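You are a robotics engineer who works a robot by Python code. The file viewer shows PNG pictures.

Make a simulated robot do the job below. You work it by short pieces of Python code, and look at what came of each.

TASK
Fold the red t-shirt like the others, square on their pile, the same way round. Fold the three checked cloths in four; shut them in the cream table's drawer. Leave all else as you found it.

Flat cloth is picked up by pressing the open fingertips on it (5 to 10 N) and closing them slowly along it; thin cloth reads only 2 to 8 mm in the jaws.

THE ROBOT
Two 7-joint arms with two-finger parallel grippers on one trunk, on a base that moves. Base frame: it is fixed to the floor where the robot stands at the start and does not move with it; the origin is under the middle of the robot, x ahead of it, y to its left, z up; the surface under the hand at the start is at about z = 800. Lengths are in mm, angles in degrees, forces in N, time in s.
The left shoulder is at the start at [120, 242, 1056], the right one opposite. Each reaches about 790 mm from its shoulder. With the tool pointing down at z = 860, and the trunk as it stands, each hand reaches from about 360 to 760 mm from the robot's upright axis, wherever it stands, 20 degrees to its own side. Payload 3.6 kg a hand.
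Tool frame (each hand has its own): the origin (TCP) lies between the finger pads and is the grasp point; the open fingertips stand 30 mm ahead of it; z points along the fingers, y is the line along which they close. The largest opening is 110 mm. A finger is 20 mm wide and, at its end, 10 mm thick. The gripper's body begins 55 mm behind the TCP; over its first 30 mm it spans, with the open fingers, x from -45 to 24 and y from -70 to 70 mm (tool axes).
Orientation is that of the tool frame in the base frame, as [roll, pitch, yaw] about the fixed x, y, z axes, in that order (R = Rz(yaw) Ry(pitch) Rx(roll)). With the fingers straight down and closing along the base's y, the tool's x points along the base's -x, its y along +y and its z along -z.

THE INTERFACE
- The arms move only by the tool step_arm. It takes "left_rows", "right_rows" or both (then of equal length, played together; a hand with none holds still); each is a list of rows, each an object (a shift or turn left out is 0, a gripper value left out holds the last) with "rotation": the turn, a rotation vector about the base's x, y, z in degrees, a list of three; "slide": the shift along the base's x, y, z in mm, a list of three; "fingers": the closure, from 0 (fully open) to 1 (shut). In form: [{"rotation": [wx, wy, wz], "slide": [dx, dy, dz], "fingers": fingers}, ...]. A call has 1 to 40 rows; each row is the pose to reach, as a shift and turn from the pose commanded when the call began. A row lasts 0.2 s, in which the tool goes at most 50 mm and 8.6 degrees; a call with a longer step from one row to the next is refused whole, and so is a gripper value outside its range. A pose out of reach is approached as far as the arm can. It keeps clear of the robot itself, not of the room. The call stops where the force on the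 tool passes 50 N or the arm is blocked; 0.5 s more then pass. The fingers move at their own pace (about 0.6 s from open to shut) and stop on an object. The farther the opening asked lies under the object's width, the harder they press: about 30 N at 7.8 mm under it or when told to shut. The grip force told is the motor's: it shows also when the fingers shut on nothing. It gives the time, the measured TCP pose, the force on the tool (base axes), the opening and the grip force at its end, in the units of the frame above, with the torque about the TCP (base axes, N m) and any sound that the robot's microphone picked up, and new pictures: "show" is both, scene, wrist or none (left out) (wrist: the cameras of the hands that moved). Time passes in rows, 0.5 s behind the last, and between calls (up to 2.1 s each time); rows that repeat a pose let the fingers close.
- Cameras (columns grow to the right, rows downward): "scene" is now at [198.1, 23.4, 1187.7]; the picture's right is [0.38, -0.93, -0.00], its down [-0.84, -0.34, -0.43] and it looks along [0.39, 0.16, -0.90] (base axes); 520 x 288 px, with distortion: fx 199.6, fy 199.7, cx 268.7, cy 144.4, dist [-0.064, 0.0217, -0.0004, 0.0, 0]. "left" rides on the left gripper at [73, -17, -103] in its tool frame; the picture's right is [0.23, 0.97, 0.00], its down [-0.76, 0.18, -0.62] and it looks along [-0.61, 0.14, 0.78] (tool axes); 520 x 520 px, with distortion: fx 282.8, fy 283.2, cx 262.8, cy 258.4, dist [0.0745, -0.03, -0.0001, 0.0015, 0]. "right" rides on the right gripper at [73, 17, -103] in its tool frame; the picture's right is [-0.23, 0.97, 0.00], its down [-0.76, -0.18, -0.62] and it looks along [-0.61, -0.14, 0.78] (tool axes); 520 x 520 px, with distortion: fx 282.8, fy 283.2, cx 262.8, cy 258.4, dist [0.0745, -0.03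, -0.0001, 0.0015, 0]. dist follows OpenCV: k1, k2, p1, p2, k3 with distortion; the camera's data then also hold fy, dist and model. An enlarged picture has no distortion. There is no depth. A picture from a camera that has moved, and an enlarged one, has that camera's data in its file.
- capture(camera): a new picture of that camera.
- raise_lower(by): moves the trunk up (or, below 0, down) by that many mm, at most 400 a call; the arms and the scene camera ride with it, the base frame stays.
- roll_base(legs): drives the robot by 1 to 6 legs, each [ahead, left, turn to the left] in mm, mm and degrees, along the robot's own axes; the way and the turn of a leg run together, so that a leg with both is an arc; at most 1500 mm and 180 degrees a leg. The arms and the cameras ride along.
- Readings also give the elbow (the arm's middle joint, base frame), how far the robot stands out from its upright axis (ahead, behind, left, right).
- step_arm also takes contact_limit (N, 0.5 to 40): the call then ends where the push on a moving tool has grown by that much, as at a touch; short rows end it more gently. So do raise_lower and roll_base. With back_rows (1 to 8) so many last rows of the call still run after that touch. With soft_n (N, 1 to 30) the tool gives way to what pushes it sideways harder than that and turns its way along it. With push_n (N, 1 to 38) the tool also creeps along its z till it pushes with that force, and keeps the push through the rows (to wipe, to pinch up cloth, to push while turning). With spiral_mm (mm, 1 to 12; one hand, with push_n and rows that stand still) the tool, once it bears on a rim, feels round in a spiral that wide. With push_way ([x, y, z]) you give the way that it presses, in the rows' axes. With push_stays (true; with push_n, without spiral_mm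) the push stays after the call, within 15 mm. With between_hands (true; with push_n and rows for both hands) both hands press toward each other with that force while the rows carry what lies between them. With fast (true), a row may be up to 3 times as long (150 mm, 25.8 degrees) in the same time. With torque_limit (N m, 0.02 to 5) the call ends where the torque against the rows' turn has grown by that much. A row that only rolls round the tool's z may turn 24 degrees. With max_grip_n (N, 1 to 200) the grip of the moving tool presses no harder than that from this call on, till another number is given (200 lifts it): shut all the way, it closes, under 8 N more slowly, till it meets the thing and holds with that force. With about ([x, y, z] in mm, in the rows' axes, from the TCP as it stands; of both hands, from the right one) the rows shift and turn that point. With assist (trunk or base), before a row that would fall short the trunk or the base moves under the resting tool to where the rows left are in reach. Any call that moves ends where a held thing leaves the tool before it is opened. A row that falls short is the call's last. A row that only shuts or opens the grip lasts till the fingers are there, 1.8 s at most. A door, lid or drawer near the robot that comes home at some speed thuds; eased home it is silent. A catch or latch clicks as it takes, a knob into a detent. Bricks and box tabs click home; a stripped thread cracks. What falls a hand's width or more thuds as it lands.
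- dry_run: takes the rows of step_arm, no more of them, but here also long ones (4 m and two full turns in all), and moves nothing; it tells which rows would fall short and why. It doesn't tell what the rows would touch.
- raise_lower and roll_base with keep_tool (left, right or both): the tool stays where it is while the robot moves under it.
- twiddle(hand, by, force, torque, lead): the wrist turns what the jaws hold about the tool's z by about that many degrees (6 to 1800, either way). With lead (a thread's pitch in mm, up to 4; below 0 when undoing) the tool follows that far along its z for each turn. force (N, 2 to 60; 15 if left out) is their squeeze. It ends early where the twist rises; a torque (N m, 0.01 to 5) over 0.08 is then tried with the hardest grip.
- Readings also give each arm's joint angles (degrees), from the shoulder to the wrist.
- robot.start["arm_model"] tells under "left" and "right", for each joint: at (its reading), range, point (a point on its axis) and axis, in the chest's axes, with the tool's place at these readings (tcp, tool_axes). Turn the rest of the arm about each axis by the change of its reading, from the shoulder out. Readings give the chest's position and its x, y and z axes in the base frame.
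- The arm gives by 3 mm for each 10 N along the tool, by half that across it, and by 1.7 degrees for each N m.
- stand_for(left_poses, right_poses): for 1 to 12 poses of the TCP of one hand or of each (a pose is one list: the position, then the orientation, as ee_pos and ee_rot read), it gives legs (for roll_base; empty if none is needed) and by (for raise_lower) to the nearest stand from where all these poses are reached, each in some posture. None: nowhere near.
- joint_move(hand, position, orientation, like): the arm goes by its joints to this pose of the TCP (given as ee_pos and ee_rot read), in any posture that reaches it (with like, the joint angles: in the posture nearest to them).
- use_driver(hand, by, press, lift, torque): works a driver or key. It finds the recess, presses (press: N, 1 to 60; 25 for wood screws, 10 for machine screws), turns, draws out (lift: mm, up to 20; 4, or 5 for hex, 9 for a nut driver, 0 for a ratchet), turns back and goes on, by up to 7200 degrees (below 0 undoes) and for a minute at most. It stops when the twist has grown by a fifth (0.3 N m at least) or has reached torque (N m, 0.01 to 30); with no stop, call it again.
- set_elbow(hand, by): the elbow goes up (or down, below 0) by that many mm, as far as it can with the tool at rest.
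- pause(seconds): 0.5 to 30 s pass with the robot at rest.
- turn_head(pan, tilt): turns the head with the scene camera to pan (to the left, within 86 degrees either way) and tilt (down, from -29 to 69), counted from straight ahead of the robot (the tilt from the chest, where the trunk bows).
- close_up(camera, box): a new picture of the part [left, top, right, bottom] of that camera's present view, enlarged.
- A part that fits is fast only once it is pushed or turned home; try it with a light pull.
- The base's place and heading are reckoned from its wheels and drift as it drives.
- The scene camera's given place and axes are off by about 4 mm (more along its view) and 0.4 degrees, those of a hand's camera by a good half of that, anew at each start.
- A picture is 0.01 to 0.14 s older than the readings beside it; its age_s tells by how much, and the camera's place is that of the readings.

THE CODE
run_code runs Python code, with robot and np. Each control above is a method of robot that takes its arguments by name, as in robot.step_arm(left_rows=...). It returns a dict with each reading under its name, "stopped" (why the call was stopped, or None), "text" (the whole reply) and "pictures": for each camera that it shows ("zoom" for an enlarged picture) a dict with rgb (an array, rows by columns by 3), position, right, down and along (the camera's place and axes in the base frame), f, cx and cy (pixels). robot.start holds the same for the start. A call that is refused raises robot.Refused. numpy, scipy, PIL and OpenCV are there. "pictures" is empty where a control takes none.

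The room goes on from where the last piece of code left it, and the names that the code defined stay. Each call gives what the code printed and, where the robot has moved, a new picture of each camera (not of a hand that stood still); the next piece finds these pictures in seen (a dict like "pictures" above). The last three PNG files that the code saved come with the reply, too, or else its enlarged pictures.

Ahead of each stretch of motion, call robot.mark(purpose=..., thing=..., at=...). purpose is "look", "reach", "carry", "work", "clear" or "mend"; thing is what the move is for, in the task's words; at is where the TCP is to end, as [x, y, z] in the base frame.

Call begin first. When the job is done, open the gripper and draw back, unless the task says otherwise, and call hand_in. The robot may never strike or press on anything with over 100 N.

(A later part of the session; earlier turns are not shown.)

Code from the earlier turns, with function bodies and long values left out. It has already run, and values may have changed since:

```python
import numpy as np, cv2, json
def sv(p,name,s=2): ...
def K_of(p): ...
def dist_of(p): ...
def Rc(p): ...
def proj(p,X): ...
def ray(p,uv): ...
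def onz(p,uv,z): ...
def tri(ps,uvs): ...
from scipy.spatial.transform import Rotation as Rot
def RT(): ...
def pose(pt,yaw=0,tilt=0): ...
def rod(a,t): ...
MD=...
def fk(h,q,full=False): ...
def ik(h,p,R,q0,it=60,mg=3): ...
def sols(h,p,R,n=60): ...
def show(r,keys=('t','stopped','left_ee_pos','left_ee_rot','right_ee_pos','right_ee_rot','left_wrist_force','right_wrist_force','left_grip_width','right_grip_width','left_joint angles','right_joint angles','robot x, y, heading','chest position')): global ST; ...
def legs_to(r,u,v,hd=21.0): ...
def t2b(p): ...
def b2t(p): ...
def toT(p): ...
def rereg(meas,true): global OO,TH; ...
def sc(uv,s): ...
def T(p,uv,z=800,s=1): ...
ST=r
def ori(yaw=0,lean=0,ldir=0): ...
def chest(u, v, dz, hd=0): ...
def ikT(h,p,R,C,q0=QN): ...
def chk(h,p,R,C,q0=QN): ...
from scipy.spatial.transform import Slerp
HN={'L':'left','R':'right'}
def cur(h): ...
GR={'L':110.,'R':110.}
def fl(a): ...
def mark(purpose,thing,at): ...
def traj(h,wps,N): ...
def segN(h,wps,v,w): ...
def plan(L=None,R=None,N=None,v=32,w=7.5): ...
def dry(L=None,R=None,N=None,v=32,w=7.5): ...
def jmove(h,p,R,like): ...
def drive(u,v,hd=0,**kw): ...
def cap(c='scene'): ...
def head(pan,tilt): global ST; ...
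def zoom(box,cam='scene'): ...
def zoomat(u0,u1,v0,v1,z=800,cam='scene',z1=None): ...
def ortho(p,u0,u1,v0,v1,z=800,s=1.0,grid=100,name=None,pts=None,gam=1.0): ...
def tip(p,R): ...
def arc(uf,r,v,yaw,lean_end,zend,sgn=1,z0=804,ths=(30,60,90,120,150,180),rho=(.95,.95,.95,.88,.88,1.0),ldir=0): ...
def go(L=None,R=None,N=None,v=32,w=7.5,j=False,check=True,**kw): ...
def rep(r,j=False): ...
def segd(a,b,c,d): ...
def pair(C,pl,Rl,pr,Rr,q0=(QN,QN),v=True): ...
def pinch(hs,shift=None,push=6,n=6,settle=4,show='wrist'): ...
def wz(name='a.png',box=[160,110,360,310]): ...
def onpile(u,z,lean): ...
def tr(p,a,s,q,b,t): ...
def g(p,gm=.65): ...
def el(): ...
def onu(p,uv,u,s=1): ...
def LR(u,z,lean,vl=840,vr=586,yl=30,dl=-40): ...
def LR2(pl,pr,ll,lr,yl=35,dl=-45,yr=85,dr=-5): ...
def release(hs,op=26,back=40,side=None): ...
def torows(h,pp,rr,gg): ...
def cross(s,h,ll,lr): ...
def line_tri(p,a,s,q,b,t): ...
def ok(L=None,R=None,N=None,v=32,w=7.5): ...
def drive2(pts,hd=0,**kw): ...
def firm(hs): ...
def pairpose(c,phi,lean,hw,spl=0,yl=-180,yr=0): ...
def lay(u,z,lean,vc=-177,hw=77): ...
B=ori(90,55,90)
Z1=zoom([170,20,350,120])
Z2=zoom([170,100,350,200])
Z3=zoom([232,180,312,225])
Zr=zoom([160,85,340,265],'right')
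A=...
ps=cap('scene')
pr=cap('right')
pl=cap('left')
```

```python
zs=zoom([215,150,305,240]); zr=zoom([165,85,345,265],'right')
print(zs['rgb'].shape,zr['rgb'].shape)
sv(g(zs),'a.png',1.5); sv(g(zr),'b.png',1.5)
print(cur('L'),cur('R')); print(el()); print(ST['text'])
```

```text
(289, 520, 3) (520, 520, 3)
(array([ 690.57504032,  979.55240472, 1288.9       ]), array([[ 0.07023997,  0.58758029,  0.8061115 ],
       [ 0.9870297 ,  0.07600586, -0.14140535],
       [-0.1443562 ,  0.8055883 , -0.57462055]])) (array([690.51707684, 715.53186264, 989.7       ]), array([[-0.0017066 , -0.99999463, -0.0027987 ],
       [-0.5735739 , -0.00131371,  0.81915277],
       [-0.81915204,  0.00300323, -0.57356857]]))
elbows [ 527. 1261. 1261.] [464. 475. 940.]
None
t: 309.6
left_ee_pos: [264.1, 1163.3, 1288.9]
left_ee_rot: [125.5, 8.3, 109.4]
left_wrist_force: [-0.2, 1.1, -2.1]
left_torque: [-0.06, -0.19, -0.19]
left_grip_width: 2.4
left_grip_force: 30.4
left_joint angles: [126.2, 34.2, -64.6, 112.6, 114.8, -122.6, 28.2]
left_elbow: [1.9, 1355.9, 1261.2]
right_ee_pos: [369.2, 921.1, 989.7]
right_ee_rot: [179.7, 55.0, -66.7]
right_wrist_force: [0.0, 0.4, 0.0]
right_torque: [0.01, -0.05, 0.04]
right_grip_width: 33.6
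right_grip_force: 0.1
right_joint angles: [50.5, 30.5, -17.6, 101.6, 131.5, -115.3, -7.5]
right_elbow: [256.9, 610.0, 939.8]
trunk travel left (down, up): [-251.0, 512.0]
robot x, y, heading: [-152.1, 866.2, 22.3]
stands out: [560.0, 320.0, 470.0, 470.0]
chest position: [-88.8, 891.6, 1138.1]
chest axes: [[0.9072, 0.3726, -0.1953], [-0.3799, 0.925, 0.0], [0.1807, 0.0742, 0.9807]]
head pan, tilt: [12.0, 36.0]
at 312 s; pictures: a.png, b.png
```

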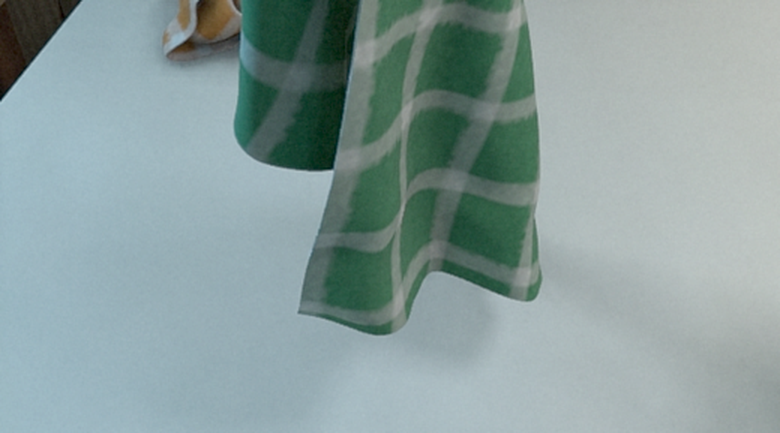

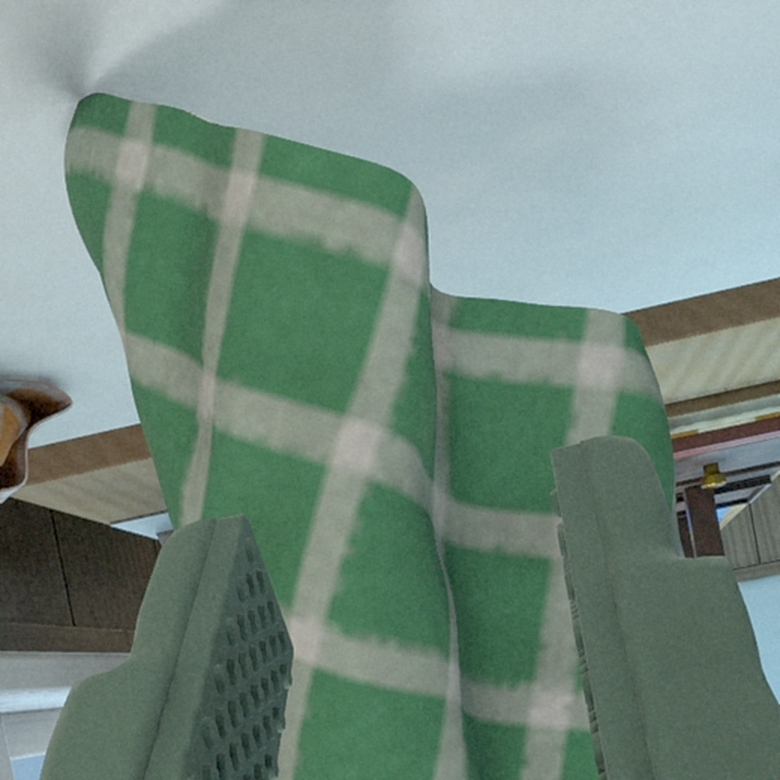

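```python
for yw in (70,80,90):
  for tp in [(715,1080,1295),(680,1080,1295),(650,1100,1295),(700,1130,1295),(620,1150,1295)]:
    for ln in (55,):
        A=ori(-80+yw,ln,yw)
        print(yw,tp,ln,ok(L=[(tip(tp,A),A)])[:90])
for az in (0,-10,-20):
  for c in [(683,1022,895),(650,1050,895),(600,1090,895)]:
    B=ori(az,58,az)
    print('R',az,c,ok(R=[(tip(np.array(c)-B[:,2]*60,B),B),(tip(c,B),B)])[:110])
```

```text
70 (715, 1080, 1295) 55 every row is in reach
70 (680, 1080, 1295) 55 every row is in reach
70 (650, 1100, 1295) 55 left hand would fall short: row 11 (row 11: joint 1, 5 at its end (1 is at the shoulder); 
70 (700, 1130, 1295) 55 every row is in reach
70 (620, 1150, 1295) 55 left hand would fall short: row 10, 11 (row 10: joint 1, 5 at its end (1 is at the shoulde
80 (715, 1080, 1295) 55 left hand would fall short: row 12 (row 12: joint 5 at its end (1 is at the shoulder); sho
80 (680, 1080, 1295) 55 left hand would fall short: row 12 (row 12: joint 1, 5 at its end (1 is at the shoulder); 
80 (650, 1100, 1295) 55 left hand would fall short: row 11, 12 (row 11: joint 1, 5 at its end (1 is at the shoulde
80 (700, 1130, 1295) 55 every row is in reach
80 (620, 1150, 1295) 55 left hand would fall short: row 10, 11, 12 (row 10: joint 1, 5 at its end (1 is at the sho
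90 (715, 1080, 1295) 55 left hand would fall short: row 12, 13, 14 (row 12: joint 5 at its end (1 is at the should
90 (680, 1080, 1295) 55 left hand would fall short: row 12, 13, 14 (row 12: joint 1, 5 at its end (1 is at the sho
90 (650, 1100, 1295) 55 left hand would fall short: row 12, 13, 14 (row 12: joint 1, 5 at its end (1 is at the sho
90 (700, 1130, 1295) 55 left hand would fall short: row 13, 14 (row 13: joint 1, 3, 5 at its end (1 is at the shou
90 (620, 1150, 1295) 55 left hand would fall short: row 11, 12, 13, 14 (row 11: joint 1, 5 at its end (1 is at the
R 0 (683, 1022, 895) every row is in reach
R 0 (650, 1050, 895) right hand would fall short: row 14 (row 14: the arm would meet the robot's body; short by 3.0 mm and 3.0 degr
R 0 (600, 1090, 895) right hand would fall short: row 9, 10, 11, 12, 13, 14, 15, 16, 17, 18, 19, 20 (row 9: the arm would meet the 
R -10 (683, 1022, 895) right hand would fall short: row 14, 15 (row 14: joint 2, 6 at its end (1 is at the shoulder); short by 3.0 mm
R -10 (650, 1050, 895) right hand would fall short: row 14, 15, 16, 17, 18 (row 14: joint 2 at its end (1 is at the shoulder); short 
R -10 (600, 1090, 895) right hand would fall short: row 10, 11, 12, 13, 14, 15, 16, 17, 18, 19, 20, 21, 22 (row 10: the arm would mee
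R -20 (683, 1022, 895) right hand would fall short: row 14, 15, 16, 17, 18 (row 14: joint 2 at its end (1 is at the shoulder); short 
R -20 (650, 1050, 895) right hand would fall short: row 14, 15, 16, 17, 18, 19, 20 (row 14: joint 2 at its end (1 is at the shoulder)
R -20 (600, 1090, 895) right hand would fall short: row 10, 11, 12, 13, 14, 15, 16, 17, 18, 19, 20, 21, 22, 23, 24 (row 10: the arm w
at 312 s; pictures: scene
```

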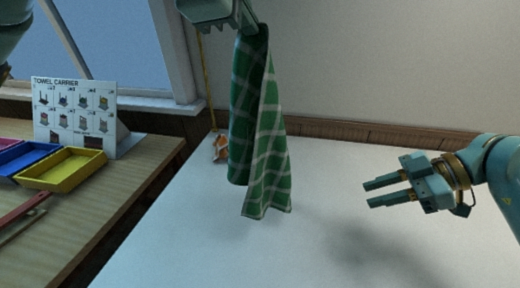

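```python
for tp in [(715,980,1295),(715,1020,1295)]:
 for yaw in (0,20,40):
  out=[]
  for ld in (-10,10,25,40,55):
    A=ori(yaw,55,ld)
    t=ok(L=[(tip(tp,A),A)])
    out.append((ld,'ok' if t.startswith('every') else t[t.find('(row'):][:45]))
  print(tp,yaw,out)
```

```text
(715, 980, 1295) 0 [(-10, 'ok'), (10, 'ok'), (25, 'ok'), (40, 'ok'), (55, 'ok')]
(715, 980, 1295) 20 [(-10, 'ok'), (10, 'ok'), (25, 'ok'), (40, 'ok'), (55, 'ok')]
(715, 980, 1295) 40 [(-10, 'ok'), (10, 'ok'), (25, 'ok'), (40, 'ok'), (55, 'ok')]
(715, 1020, 1295) 0 [(-10, 'ok'), (10, 'ok'), (25, 'ok'), (40, 'ok'), (55, 'ok')]
(715, 1020, 1295) 20 [(-10, 'ok'), (10, 'ok'), (25, 'ok'), (40, 'ok'), (55, 'ok')]
(715, 1020, 1295) 40 [(-10, 'ok'), (10, 'ok'), (25, 'ok'), (40, 'ok'), (55, 'ok')]
at 312 s; pictures: scene
```

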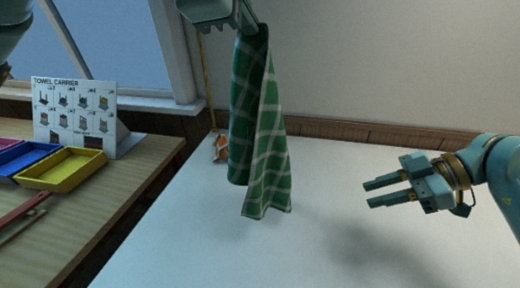

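```python
A=ori(20,55,45);B=ori(30,56,30)
Lw=[(tip((715,990,1300),A),A)];Rw=[(tip((605,845,935),B),B,32)]
print(ok(L=Lw,R=Rw,N=[20]))
mark('reach','green checked cloth',Rw[0][0])
r=go(L=Lw,R=Rw,N=[20],j=True);print(el())
ps=cap('scene');pr=cap('right');sv(g(ps),'a.png',2);sv(g(pr),'b.png',1.5)
```

```text
right hand would fall short: row 16, 17, 18, 19, 20 (row 16: joint 4 at its end (1 is at the shoulder); short by 7.0 mm and 2.0 degrees; the last pose is in reach with the trunk moved by 50.0 mm; with assist the robot looks for a place from which the rows are in reach)
Traceback (most recent call last):
  File "code115", line 5, in <module>
    r=go(L=Lw,R=Rw,N=[20],j=True);print(el())
  File "code22", line 7, in go
    if not d.startswith('every row'): raise RuntimeError('not moved; '+d)
                                      ^^^^^^^^^^^^^^^^^^^^^^^^^^^^^^^^^^^
RuntimeError: not moved; right hand would fall short: row 16, 17, 18, 19, 20 (row 16: joint 4 at its end (1 is at the shoulder); short by 7.0 mm and 2.0 degrees; the last pose is in reach with the trunk moved by 50.0 mm; with assist the robot looks for a place from which the rows are in reach)
at 312 s; pictures: scene
```

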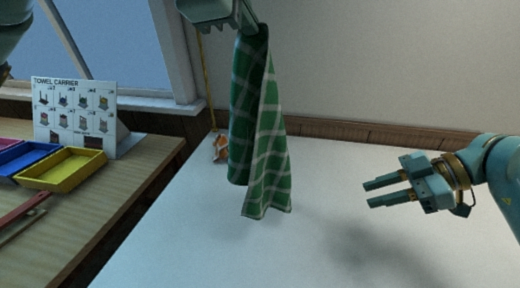

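```python
A=ori(20,55,45);B=ori(35,55,35)
Lw=[(tip((745,990,1300),A),A)];Rw=[(tip((645,835,920),B),B,32)]
t=ok(L=Lw,R=Rw,N=[20]);print(t)
if t.startswith('every'):
    mark('reach','green checked cloth',Rw[0][0])
    r=go(L=Lw,R=Rw,N=[20],j=True);print(el())
    ps=cap('scene');pr=cap('right');sv(g(ps),'a.png',2);sv(g(pr),'b.png',1.5)
```

```text
every row is in reach
t 316.2 stopped: stopped in row 16 (right hand): the arm was blocked (forearm on something outside); the commanded pose is now the measured one
  L [ 715.9  975.6 1309.1] z [ 0.77  0.41 -0.5 ] y [-0.06  0.82  0.57] F [ 0.3  0.6 -1.1] w 2.4 g 29.7 [ 151   17  -99   95  126 -132  101]
  R [647.  786.2 955. ] z [ 0.51  0.64 -0.57] y [-0.79  0.62 -0.01] F [0.6 0.2 0.1] w 32.8 g 0.0 [ 32  24 -24 134  75 -96  28]
  * the right forearm leant on something, up to 43 N | hardest press of base, trunk or arm so far: 42 N | stops so far: 1 | stopped in row 16 (right hand): the arm was blocked (forearm on something outside); the commanded pose is now the measured one
  base [190. 873.] -1.2 chest [ 258.  871. 1138.]
elbows [ 484. 1172. 1366.] [397. 509. 873.]
None
at 316 s; hardest press of base, trunk or arm so far: 42 N; pictures: scene, right, left, a.png, b.png
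```

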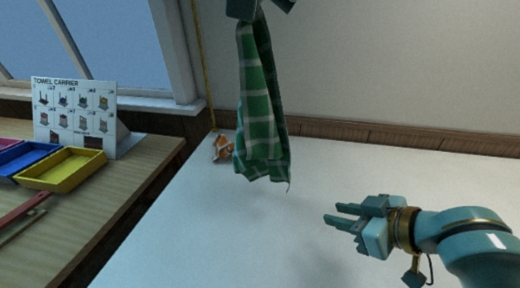

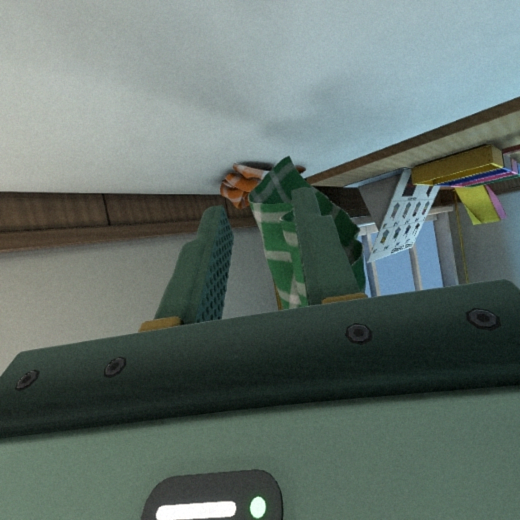

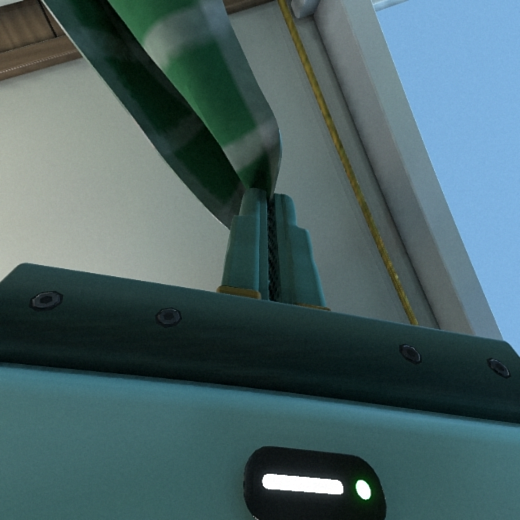

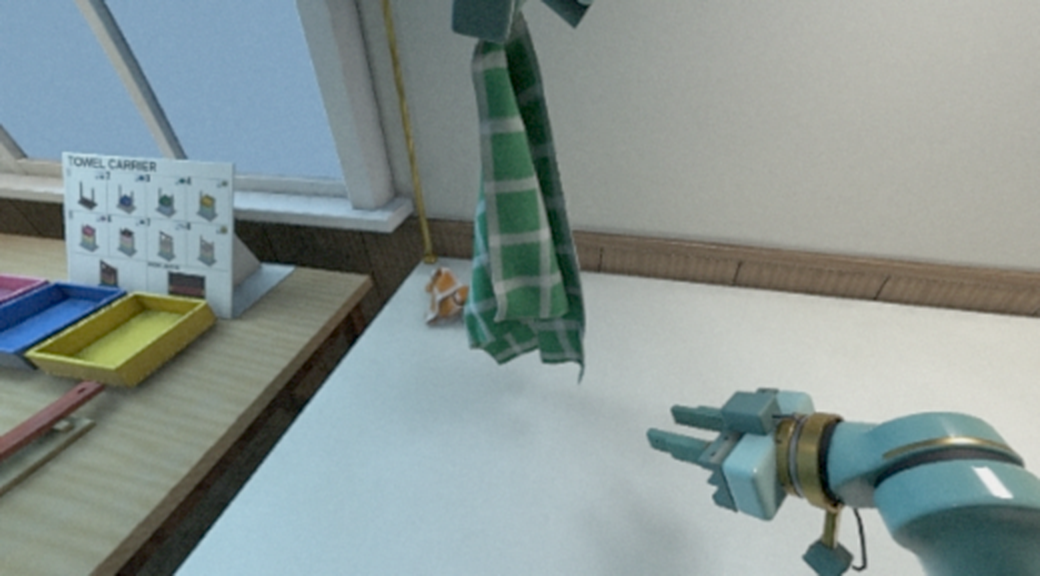

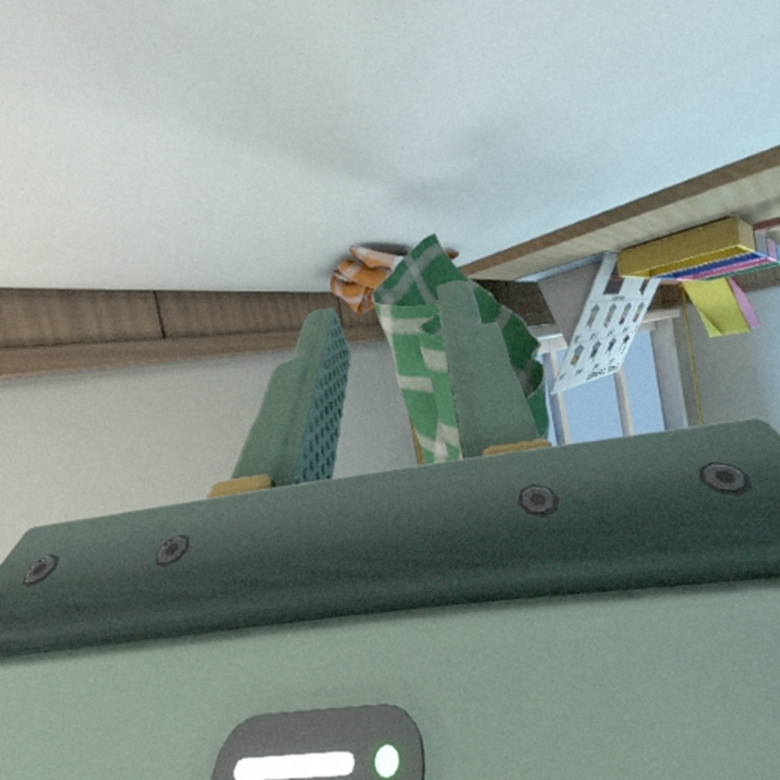

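```python
zs=zoom([200,110,340,210]); zr=zoom([220,130,380,290],'right')
sv(g(zs),'a.png',2); sv(g(zr),'b.png',1.5)
```

```text
at 319 s; hardest press of base, trunk or arm so far: 42 N; pictures: a.png, b.png
```

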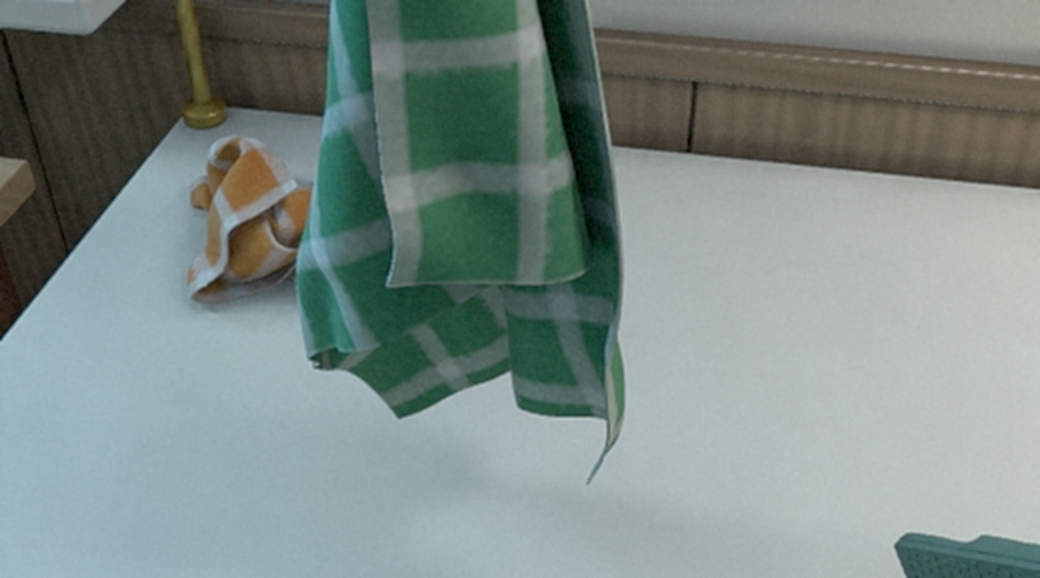

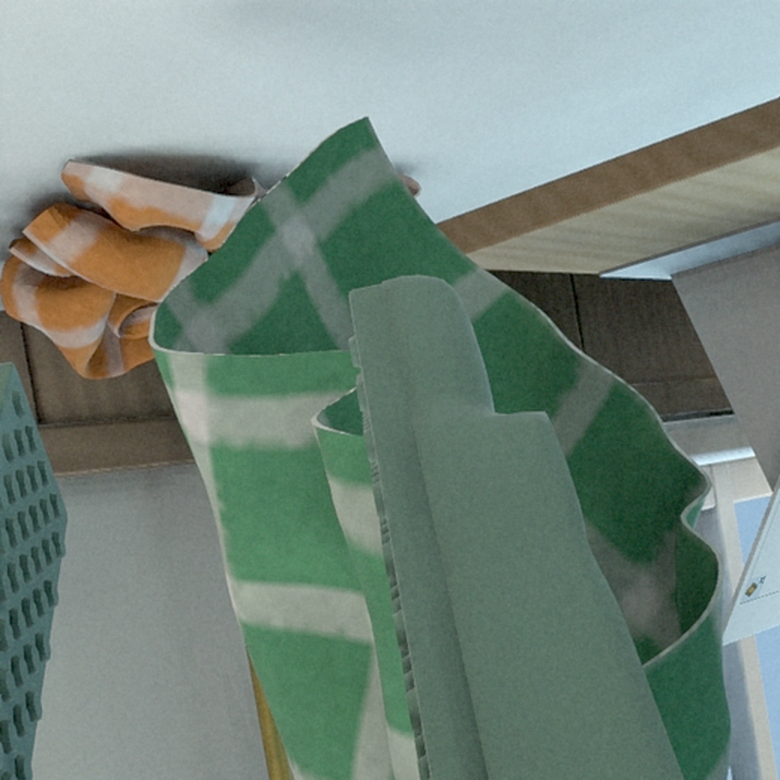

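```python
print('diag',tr(zs,(398,417),2,zr,(367,118),1.5))
p,R=cur('L');print('Ltip',p+30*R[:,2])
for u in (680,700,720,740,760): print(onu(zs,[(588,484),(607,450),(620,300),(388,287)],u,2).tolist())
print(zs['position'],zr['position'])
```

```text
diag (array([ 796.7, 1030.5,  839. ]), np.float64(3.8))
Ltip [ 738.89466619  987.82263905 1294.1561961 ]
[[680.0, 914.0, 941.0], [680.0, 908.0, 963.0], [680.0, 907.0, 1041.0], [680.0, 992.0, 1033.0]]
[[700.0, 916.0, 917.0], [700.0, 909.0, 941.0], [700.0, 908.0, 1024.0], [700.0, 999.0, 1015.0]]
[[720.0, 918.0, 894.0], [720.0, 910.0, 918.0], [720.0, 909.0, 1006.0], [720.0, 1006.0, 998.0]]
[[740.0, 920.0, 870.0], [740.0, 912.0, 896.0], [740.0, 911.0, 989.0], [740.0, 1013.0, 980.0]]
[[760.0, 921.0, 846.0], [760.0, 913.0, 873.0], [760.0, 912.0, 971.0], [760.0, 1020.0, 962.0]]
[ 375.53505889  886.96525604 1305.6       ] [554.91939327 697.0043638  954.4       ]
at 319 s; hardest press of base, trunk or arm so far: 42 N; pictures: none, as the robot has not moved
```

```python
def chestnow():
    return b2t(ST['chest position']),RT().T@np.array(ST['chest axes']).T
def elrange(h,p,R,C,q0):
    H=HN[h];out=[]
    q,e,P=ikT(H,p,R,C,q0)
    if e>2:return None
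    out.append((P[3],q))
    for sg in (1,-1):
        qq=q.copy();nprev=None
        for i in range(40):
            pp,RR,Pj,Aj=fk(H,qq,True);J=np.r_[np.cross(Aj,pp-Pj).T,200*Aj.T]
            n=np.linalg.svd(J)[2][-1]
            if nprev is None:n=n*sg
            elif n@nprev<0:n=-n
            nprev=n;qn=qq+4*n
            if (qn<MD[H]['rg'][:,0]+2).any() or (qn>MD[H]['rg'][:,1]-2).any():break
            qq,e,P=ikT(H,p,R,C,qn)
            if e>2:break
            out.append((P[3],qq))
    out.sort(key=lambda x:x[0][2])
    return [(o[0].round().astype(int).tolist(),o[1].round().astype(int).tolist()) for o in (out[0],out[-1])],q.round().astype(int).tolist(),ikT(H,p,R,C,q0)[2][3].round()
print(MD['right']['rg'].tolist())
C=chestnow();q0=ST['right_joint angles']
print(proj(zr,[718,918,895])*1.5)
print('now',elrange('R',*cur('R'),C,q0))
for az in (5,20):
  for ln in (50,58):
    B=ori(az,ln,az)
    for back in (0,60):
        print(az,ln,back,elrange('R',tip(np.array([740,918,915])-B[:,2]*back,B),B,C,q0))
```

```text
[[-66.0, 170.0], [-23.0, 147.0], [-147.0, 147.0], [2.0, 144.0], [-164.0, 164.0], [-164.0, 164.0], [-172.0, 172.0]]
[[379.61427828 202.22596323]]
now ([([370, 647, 837], [24, -3, -8, 134, 79, -124, 19]), ([484, 399, 1161], [112, 51, -118, 134, 37, -36, 76])], [32, 24, -24, 134, 75, -96, 28], array([397., 510., 872.]))
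5 50 0 ([([402, 752, 877], [33, -20, -39, 105, 7, -110, 61]), ([574, 661, 1215], [119, -2, -121, 105, 71, -83, 143])], [39, -14, -45, 105, 17, -116, 73], array([433., 719., 881.]))
5 50 60 ([([399, 756, 878], [33, -21, -44, 115, 14, -127, 69]), ([574, 642, 1219], [119, 1, -112, 115, 79, -98, 148])], [39, -15, -48, 115, 26, -134, 81], array([429., 729., 882.]))
5 58 0 ([([387, 736, 863], [30, -17, -43, 107, -2, -99, 59]), ([582, 654, 1179], [112, -1, -119, 107, 63, -96, 150])], [34, -13, -46, 107, 3, -103, 66], array([407., 716., 865.]))
5 58 60 ([([370, 742, 859], [26, -18, -48, 118, 0, -112, 63]), ([583, 642, 1174], [110, 1, -111, 118, 72, -113, 156])], [32, -13, -51, 118, 8, -118, 72], array([398., 719., 861.]))
20 50 0 ([([405, 729, 868], [33, -16, -35, 110, 21, -106, 45]), ([567, 638, 1241], [124, 1, -128, 110, 56, -63, 134])], [41, -6, -43, 110, 30, -109, 60], array([444., 679., 877.]))
20 50 60 ([([401, 730, 867], [32, -16, -37, 122, 28, -123, 53]), ([554, 616, 1272], [130, 6, -124, 121, 62, -71, 137])], [42, -5, -45, 122, 41, -127, 71], array([449., 674., 879.]))
20 58 0 ([([385, 712, 854], [28, -13, -37, 112, 13, -93, 41]), ([578, 623, 1206], [117, 4, -126, 112, 47, -76, 141])], [34, -6, -43, 112, 18, -95, 52], array([413., 678., 859.]))
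20 58 60 ([([371, 710, 848], [26, -12, -40, 125, 17, -106, 46]), ([571, 605, 1228], [121, 8, -122, 125, 53, -86, 146])], [33, -4, -46, 125, 24, -111, 59], array([408., 668., 854.]))
at 319 s; hardest press of base, trunk or arm so far: 42 N; pictures: none, as the robot has not moved
```

```python
mark('mend','green checked cloth',cur('R')[0])
r=robot.set_elbow(hand='right',by=220);rep(r,True);el()
B=ori(20,52,20)
Rw=[(tip((668,897,935),B),B,30)]
print(ok(R=Rw))
print(elrange('R',Rw[0][0],B,chestnow(),ST['right_joint angles']))
```

```text
t 320.7 stopped: None
  L [ 716.2  975.4 1308.7] z [ 0.77  0.41 -0.5 ] y [-0.06  0.82  0.57] F [ 0.   0.5 -1.1] w 2.4 g 29.9 [ 151   17  -99   95  126 -132  101]
  R [646.4 785.6 955.3] z [ 0.51  0.64 -0.57] y [-0.79  0.62 -0.01] F [-0.1  0.1  0.3] w 32.8 g 0.0 [ 90  55 -94 134  52 -46  58]
  * hardest press of base, trunk or arm so far: 42 N | stops so far: 1
  base [190. 873.] -1.2 chest [ 259.  871. 1138.]
elbows [ 484. 1172. 1366.] [ 468.  387. 1094.]
every row is in reach
([([367, 714, 848], [25, -13, -42, 127, 23, -118, 52]), ([494, 722, 1336], [148, -15, -140, 127, 49, -59, 170])], [83, 18, -88, 127, 59, -113, 119], array([ 562.,  556., 1040.]))
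at 321 s; hardest press of base, trunk or arm so far: 42 N; pictures: scene
```

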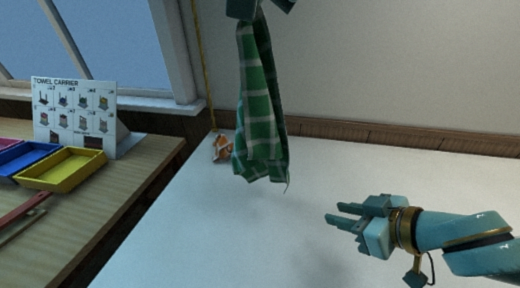

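```python
B=ori(5,53,5)
Rw=[(tip((668,911,945),B),B,30)]
t=ok(R=Rw+[(tip((742,917,912),B),B,30)]);print(t)
print(elrange('R',Rw[0][0],B,chestnow(),ST['right_joint angles']))
if t.startswith('every'):
    mark('reach','green checked cloth',Rw[0][0])
    r=go(R=Rw,N=[9],j=True);el()
    zs=zoom([230,130,350,230]); zr=zoom([150,60,390,300],'right')
    sv(g(zs),'a.png',2); sv(g(zr),'b.png',1.5)
```

```text
every row is in reach
([([373, 745, 861], [27, -18, -49, 120, 8, -124, 69]), ([481, 756, 1331], [149, -21, -132, 120, 75, -66, 168])], [78, 6, -84, 120, 72, -143, 143], array([ 562.,  622., 1013.]))
t 323.5 stopped: None
  L [ 716.1  975.8 1308.8] z [ 0.76  0.41 -0.5 ] y [-0.06  0.82  0.57] F [ 0.1  0.8 -1. ] w 2.4 g 30.2 [ 151   17  -99   95  126 -132  101]
  R [644.3 909.5 962.8] z [ 0.8   0.07 -0.6 ] y [-0.08  1.    0.  ] F [0.  0.1 0.3] w 30.0 g 0.0 [  82    6  -87  120   74 -140  146]
  * hardest press of base, trunk or arm so far: 42 N | stops so far: 1
  base [190. 873.] -1.2 chest [ 259.  871. 1138.]
elbows [ 484. 1172. 1366.] [ 570.  621. 1035.]
at 324 s; hardest press of base, trunk or arm so far: 42 N; pictures: scene, right, a.png, b.png
```

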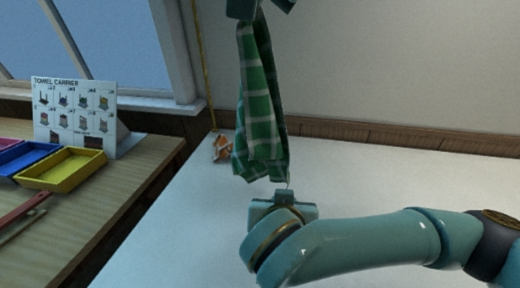

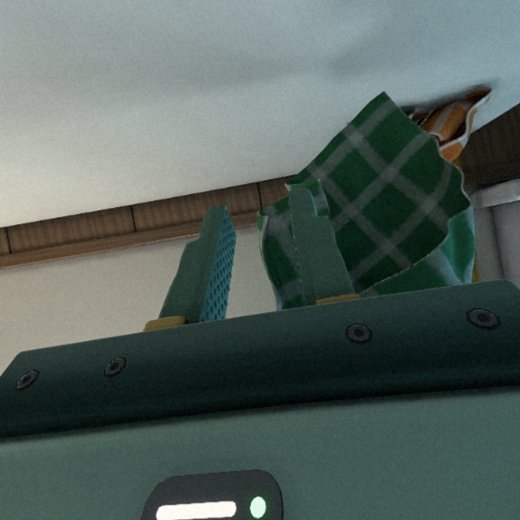

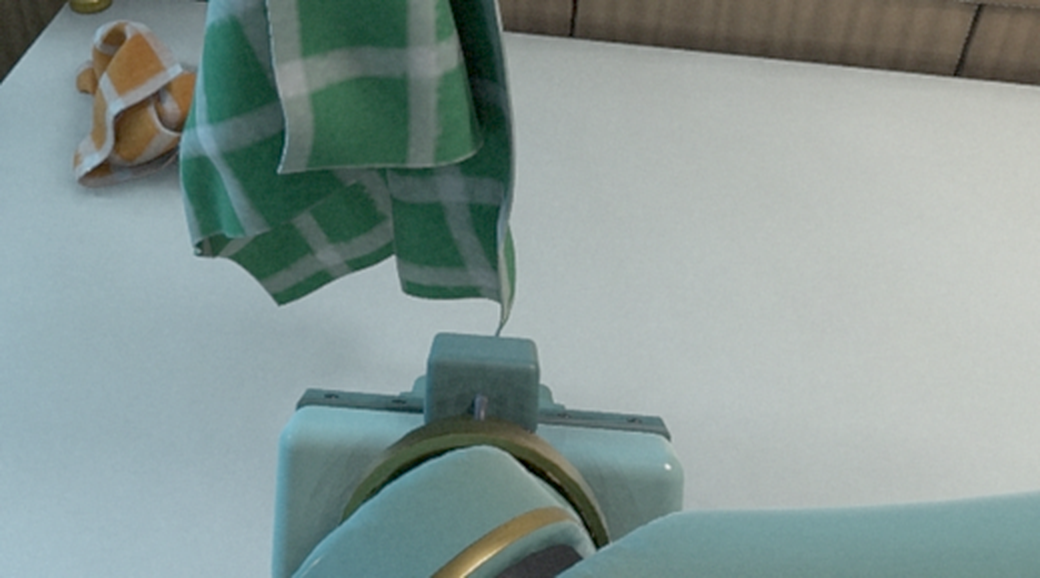

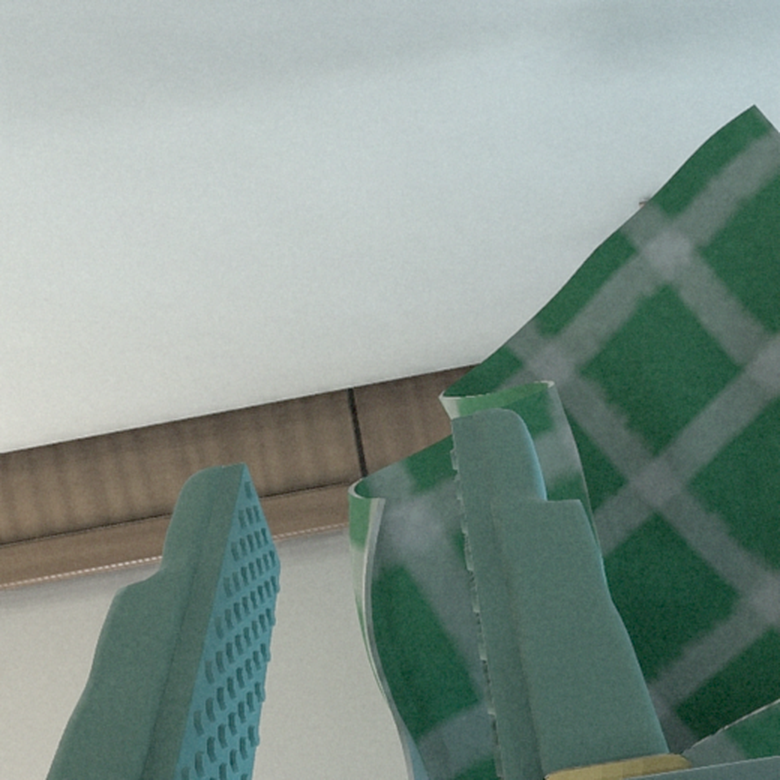

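```python
print(tr(zs,(496,338),2,zr,(380,500),1.5))
print(tr(zs,(513,290),2,zr,(352,487),1.5))
print(tr(zs,(278,304),2,zr,(755,105),1.5))
zr2=zoom([235,190,315,310],'right');sv(g(zr2),'b.png',1.5)
for u in (700,710,720,730,740):print(onu(zr,[(380,500),(370,600),(415,770),(352,487)],u,1.5).tolist())
```

```text
(array([695.3, 909.6, 943.7]), np.float64(3.4))
(array([732.1, 904.5, 934.9]), np.float64(2.0))
(array([ 781.2, 1031.3,  847.1]), np.float64(1.0))
[[700.0, 913.0, 943.0], [700.0, 907.0, 962.0], [700.0, 910.0, 997.0], [700.0, 908.0, 940.0]]
[[710.0, 913.0, 942.0], [710.0, 907.0, 962.0], [710.0, 909.0, 999.0], [710.0, 907.0, 938.0]]
[[720.0, 912.0, 941.0], [720.0, 906.0, 962.0], [720.0, 909.0, 1000.0], [720.0, 907.0, 937.0]]
[[730.0, 912.0, 940.0], [730.0, 906.0, 962.0], [730.0, 909.0, 1002.0], [730.0, 907.0, 935.0]]
[[740.0, 912.0, 938.0], [740.0, 905.0, 961.0], [740.0, 908.0, 1004.0], [740.0, 906.0, 934.0]]
at 324 s; hardest press of base, trunk or arm so far: 42 N; pictures: b.png
```

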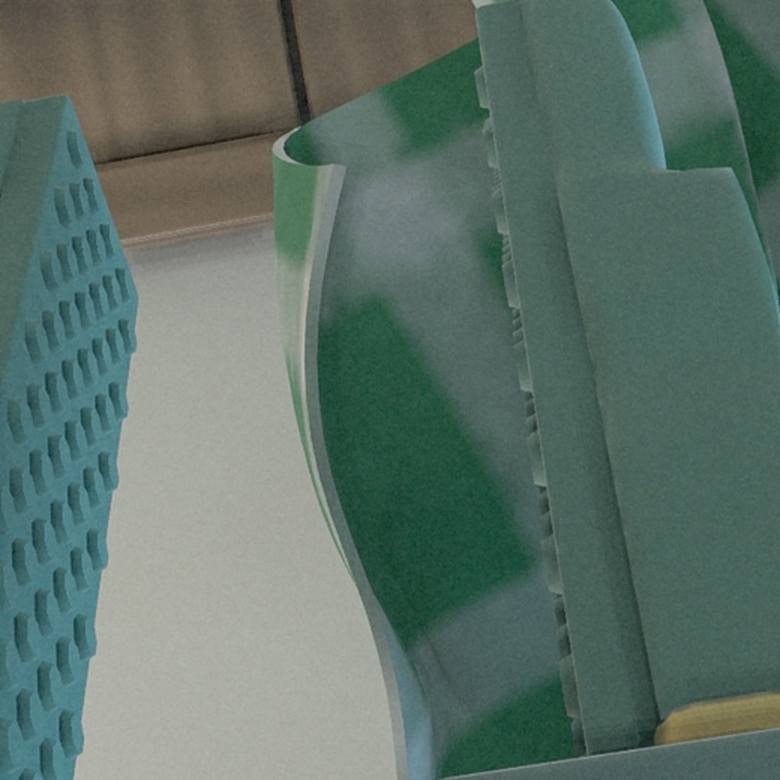

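```python
B=ori(3,54,3)
Rw=[(tip((714,909,952),B),B,26)]
mark('reach','green checked cloth',Rw[0][0])
r=go(R=Rw,N=[5],j=True);el()
zs=zoom([230,130,350,230]); zr=zoom([180,140,340,320],'right')
sv(g(zs),'a.png',2); sv(g(zr),'b.png',1.5)
```

```text
t 325.2 stopped: None
  L [ 716.2  975.6 1308.7] z [ 0.76  0.41 -0.5 ] y [-0.06  0.82  0.57] F [ 0.1  0.6 -1. ] w 2.4 g 29.8 [ 151   17  -99   95  126 -132  101]
  R [690.6 907.6 969.8] z [ 0.81  0.05 -0.59] y [-0.06  1.    0.  ] F [0.2 0.1 0.2] w 26.4 g 0.1 [  84    7  -85  113   67 -129  135]
  * hardest press of base, trunk or arm so far: 42 N | stops so far: 1
  base [190. 873.] -1.2 chest [ 259.  871. 1138.]
elbows [ 484. 1172. 1366.] [ 573.  614. 1045.]
at 325 s; hardest press of base, trunk or arm so far: 42 N; pictures: scene, right, a.png, b.png
```

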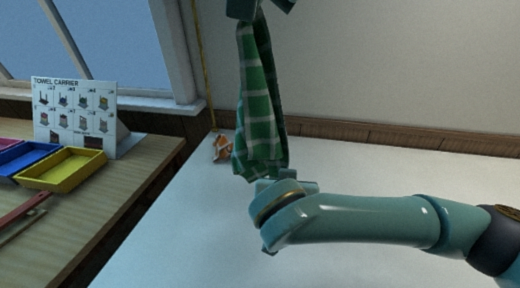

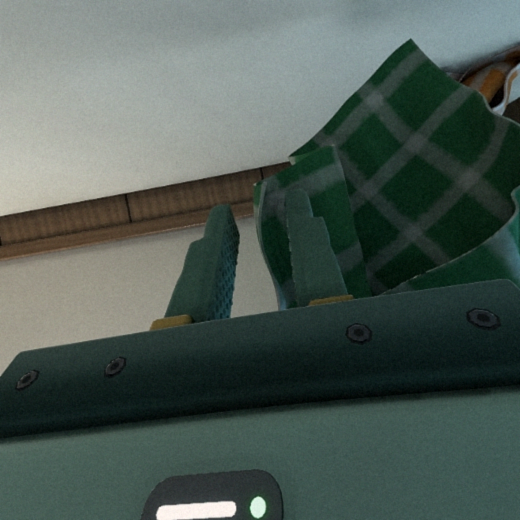

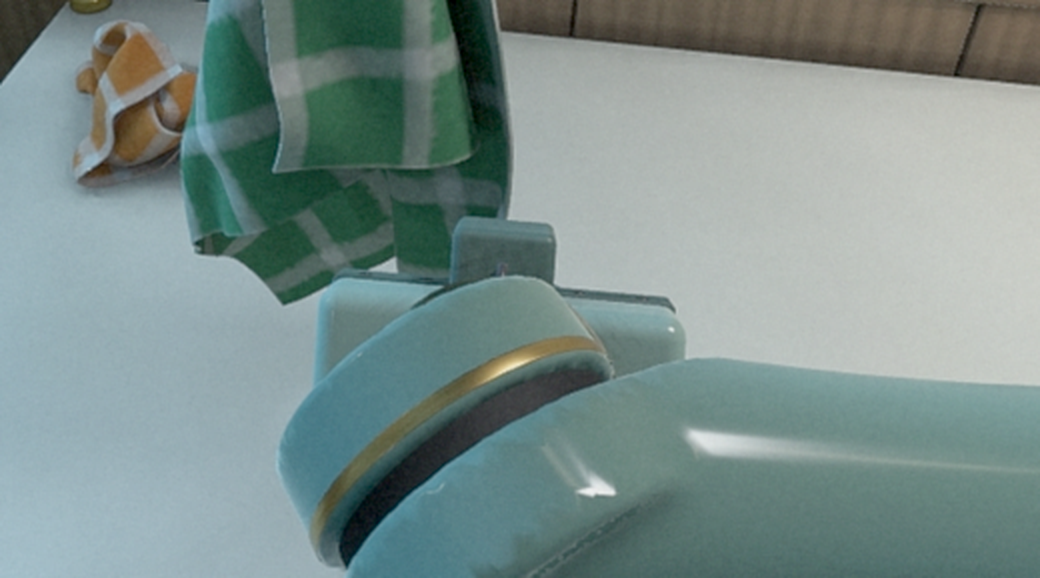

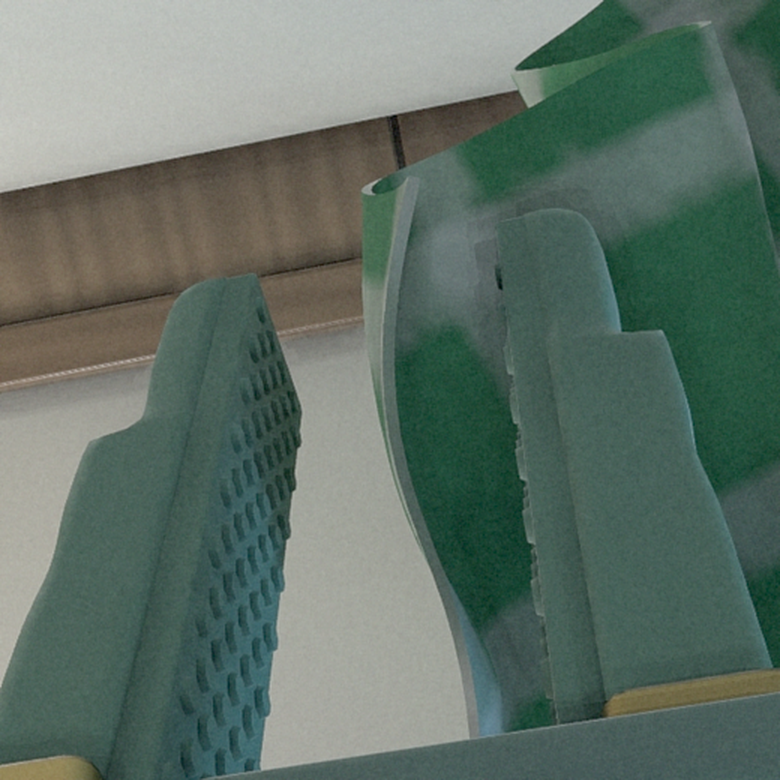

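```python
mark('reach','green checked cloth',cur('R')[0])
p=cur('R')[0]
r=go(R=[(p,None,0)],N=[1]) if False else robot.step_arm(right_rows=[{'fingers':1.0}]);GR['R']=0;rep(r)
zr=zoom([180,140,340,320],'right');sv(g(zr),'b.png',1.5)
```

```text
t 325.8 stopped: None
  L [ 716.3  975.7 1308.7] z [ 0.76  0.41 -0.5 ] y [-0.06  0.82  0.57] F [ 0.1  0.7 -1.1] w 2.4 g 30.5 
  R [690.1 907.8 969.3] z [ 0.81  0.05 -0.59] y [-0.06  1.    0.  ] F [0.2 0.2 0.1] w 2.0 g 30.0 
  * hardest press of base, trunk or arm so far: 42 N | stops so far: 1
at 326 s; hardest press of base, trunk or arm so far: 42 N; pictures: scene, right, b.png
```

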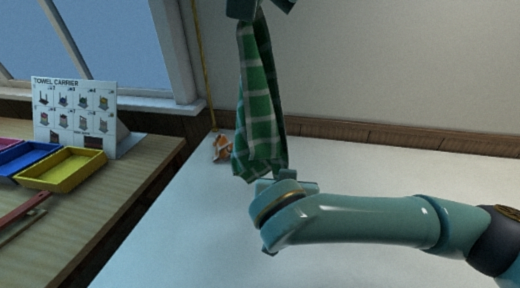

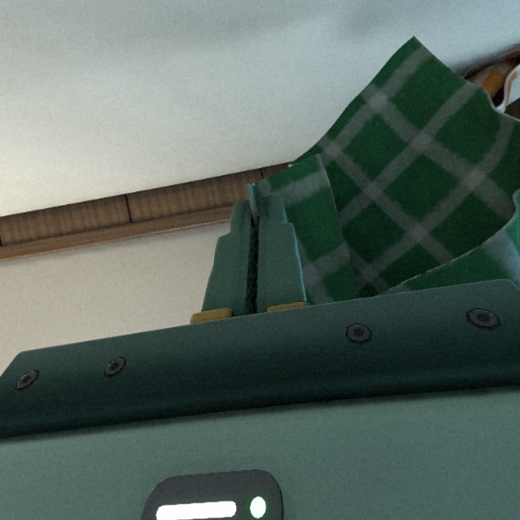

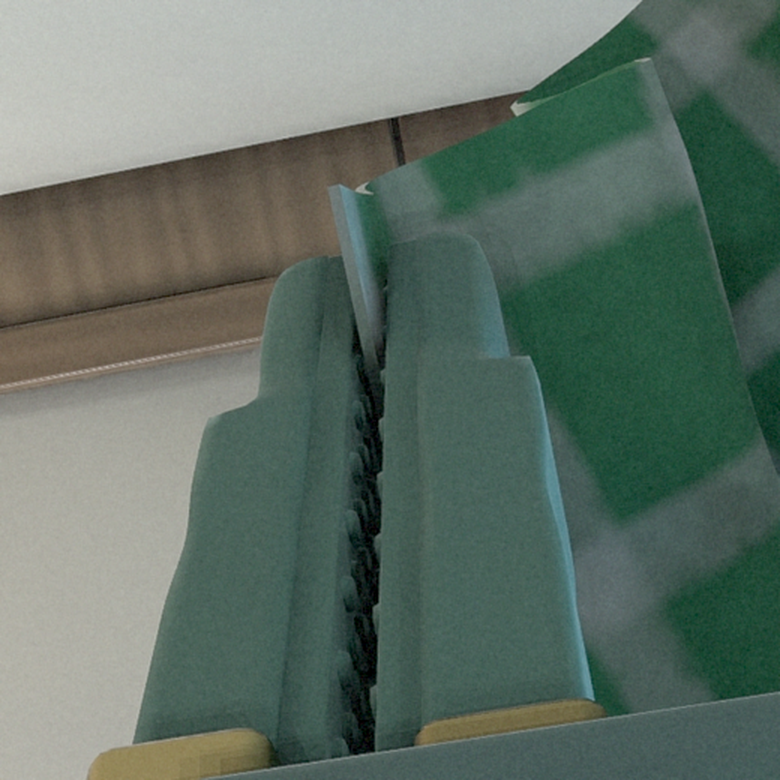

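```python
def elpred(L=None,R=None,N=None,v=32,w=7.5):
    TR=plan(L,R,N,v,w);C=chestnow();out={}
    for h in TR:
        H=HN[h];q=np.array(ST[H+'_joint angles'],float);E=[]
        for p,Rm in zip(TR[h][0],TR[h][1]):
            Rm=Rm.as_matrix() if hasattr(Rm,'as_matrix') else Rm
            q,e,P=ikT(H,p,Rm,C,q);E.append(P[3])
        E=np.array(E);out[h]=(E[E[:,2].argmin()].round().astype(int).tolist(),E[-1].round().astype(int).tolist(),q.round().astype(int).tolist())
    return out
def SP(u,z,lean,vc=873,hw=172,spl=10):
    A=ori(-90,lean,-spl);B=ori(90,lean,spl)
    return (tip([u,vc+hw,z],A),A),(tip([u,vc-hw,z],B),B)
a,b=SP(590,1150,48)
print(ok(L=[a],R=[b],N=[20]));print(elpred(L=[a],R=[b],N=[20]))
```

```text
left hand would fall short: row 18, 19, 20 (row 18: joint 4 at its end (1 is at the shoulder); short by 5.0 mm and 1.0 degrees; the last pose is in reach with the trunk moved by -50.0 mm; with assist the robot looks for a place from which the rows are in reach)
right hand would fall short: row 14, 15, 16, 17, 18, 19, 20 (row 14: joint 4 at its end (1 is at the shoulder); short by 14.0 mm and 4.0 degrees; the last pose is in reach with the trunk moved by -50.0 mm; with assist the robot looks for a place from which the rows are in reach)
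{'L': ([472, 1325, 1264], [383, 1350, 1311], [165, 55, -108, 142, 123, -89, 24]), 'R': ([574, 603, 1053], [521, 440, 1165], [103, 40, -41, 142, 155, -162, 71])}
at 327 s; hardest press of base, trunk or arm so far: 42 N; pictures: scene
```

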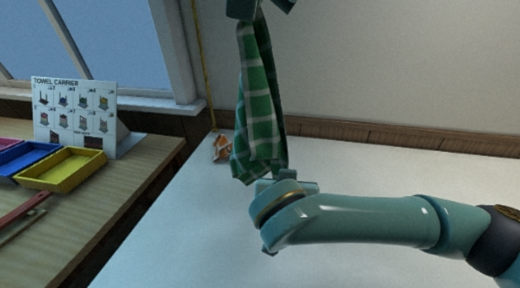

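```python
for u,z,ln in [(650,1140,45),(640,1120,35),(620,1120,25),(680,1140,50)]:
    a,b=SP(u,z,ln);print(u,z,ln,ok(L=[a],R=[b],N=[20])[:150]);print('   ',elpred(L=[a],R=[b],N=[20]))
keys=[(650,1135,40),(630,1060,30),(760,930,30),(700,875,25),(630,815,15)]
W=[SP(*k) for k in keys]
print(ok(L=[w[0] for w in W],R=[w[1] for w in W],N=[20,5,8,5,5]));print(elpred(L=[w[0] for w in W],R=[w[1] for w in W],N=[20,5,8,5,5]))
```

```text
650 1140 45 every row is in reach
    {'L': ([477, 1347, 1207], [477, 1347, 1207], [119, 55, -69, 138, 118, -115, 32]), 'R': ([574, 602, 1053], [494, 411, 1175], [108, 48, -57, 136, 121, -127, 36])}
640 1120 35 every row is in reach
    {'L': ([485, 1340, 1208], [485, 1340, 1208], [119, 53, -70, 134, 128, -119, 32]), 'R': ([574, 601, 1053], [498, 416, 1181], [109, 46, -60, 132, 130, -129, 37])}
620 1120 25 every row is in reach
    {'L': ([489, 1331, 1222], [489, 1331, 1222], [122, 50, -72, 129, 142, -124, 34]), 'R': ([574, 600, 1053], [501, 424, 1197], [113, 45, -62, 127, 144, -134, 41])}
680 1140 50 every row is in reach
    {'L': ([479, 1348, 1194], [479, 1348, 1194], [116, 55, -70, 137, 107, -110, 27]), 'R': ([574, 602, 1054], [492, 407, 1166], [106, 49, -60, 135, 108, -119, 29])}
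every row is in reach
{'L': ([486, 1330, 1040], [486, 1330, 1040], [75, 50, -83, 128, 86, -101, 20]), 'R': ([441, 449, 941], [441, 449, 941], [49, 39, -52, 126, 90, -128, 18])}
at 327 s; hardest press of base, trunk or arm so far: 42 N; pictures: scene
```

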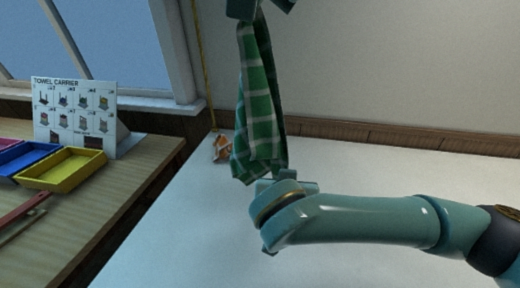

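```python
a,b=SP(630,1130,30)
Am=Slerp([0,1],Rot.from_matrix([cur('L')[1],a[1]]))(0.5).as_matrix();Bm=Slerp([0,1],Rot.from_matrix([cur('R')[1],b[1]]))(0.5).as_matrix()
Lw=[(tip((705,1010,1255),Am),Am),a];Rw=[(tip((680,770,1085),Bm),Bm),b]
t=ok(L=Lw,R=Rw,N=[10,10]);print(t);print(elpred(L=Lw,R=Rw,N=[10,10]))
TRR=plan(Lw,Rw,[10,10]);print(np.linalg.norm((TRR['L'][0]+30*TRR['L'][1][:,:,2])-(TRR['R'][0]+30*TRR['R'][1][:,:,2]),axis=1).round())
if t.startswith('every'):
    mark('work','green checked cloth',b[0])
    r=go(L=Lw,R=Rw,N=[10,10],j=True);el()
    ps=cap('scene');sv(g(ps),'a.png',2)
```

```text
every row is in reach
{'L': ([489, 1333, 1217], [489, 1333, 1217], [121, 51, -69, 130, 137, -124, 34]), 'R': ([575, 594, 1058], [504, 424, 1190], [111, 44, -59, 128, 141, -135, 41])}
[339. 327. 317. 309. 302. 297. 294. 293. 293. 295. 297. 300. 303. 307.
 311. 316. 322. 329. 336. 344.]
t 331.3 stopped: None
  L [ 615.1 1047.6 1156.5] z [ 0.49 -0.09 -0.87] y [0.87 0.03 0.49] F [ 0.3  0.7 -1.7] w 2.0 g 30.2 [ 121   51  -69  130  138 -124   34]
  R [ 614.6  698.3 1156.7] z [ 0.5   0.09 -0.86] y [-0.87  0.03 -0.5 ] F [ 0.2  0.6 -0.3] w 2.0 g 30.1 [ 111   44  -58  128  141 -136   42]
  * hardest press of base, trunk or arm so far: 42 N | stops so far: 1
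  base [191. 873.] -1.2 chest [ 258.  871. 1138.]
elbows [ 489. 1333. 1218.] [ 504.  426. 1189.]
at 331 s; hardest press of base, trunk or arm so far: 42 N; pictures: scene, right, left, a.png
```

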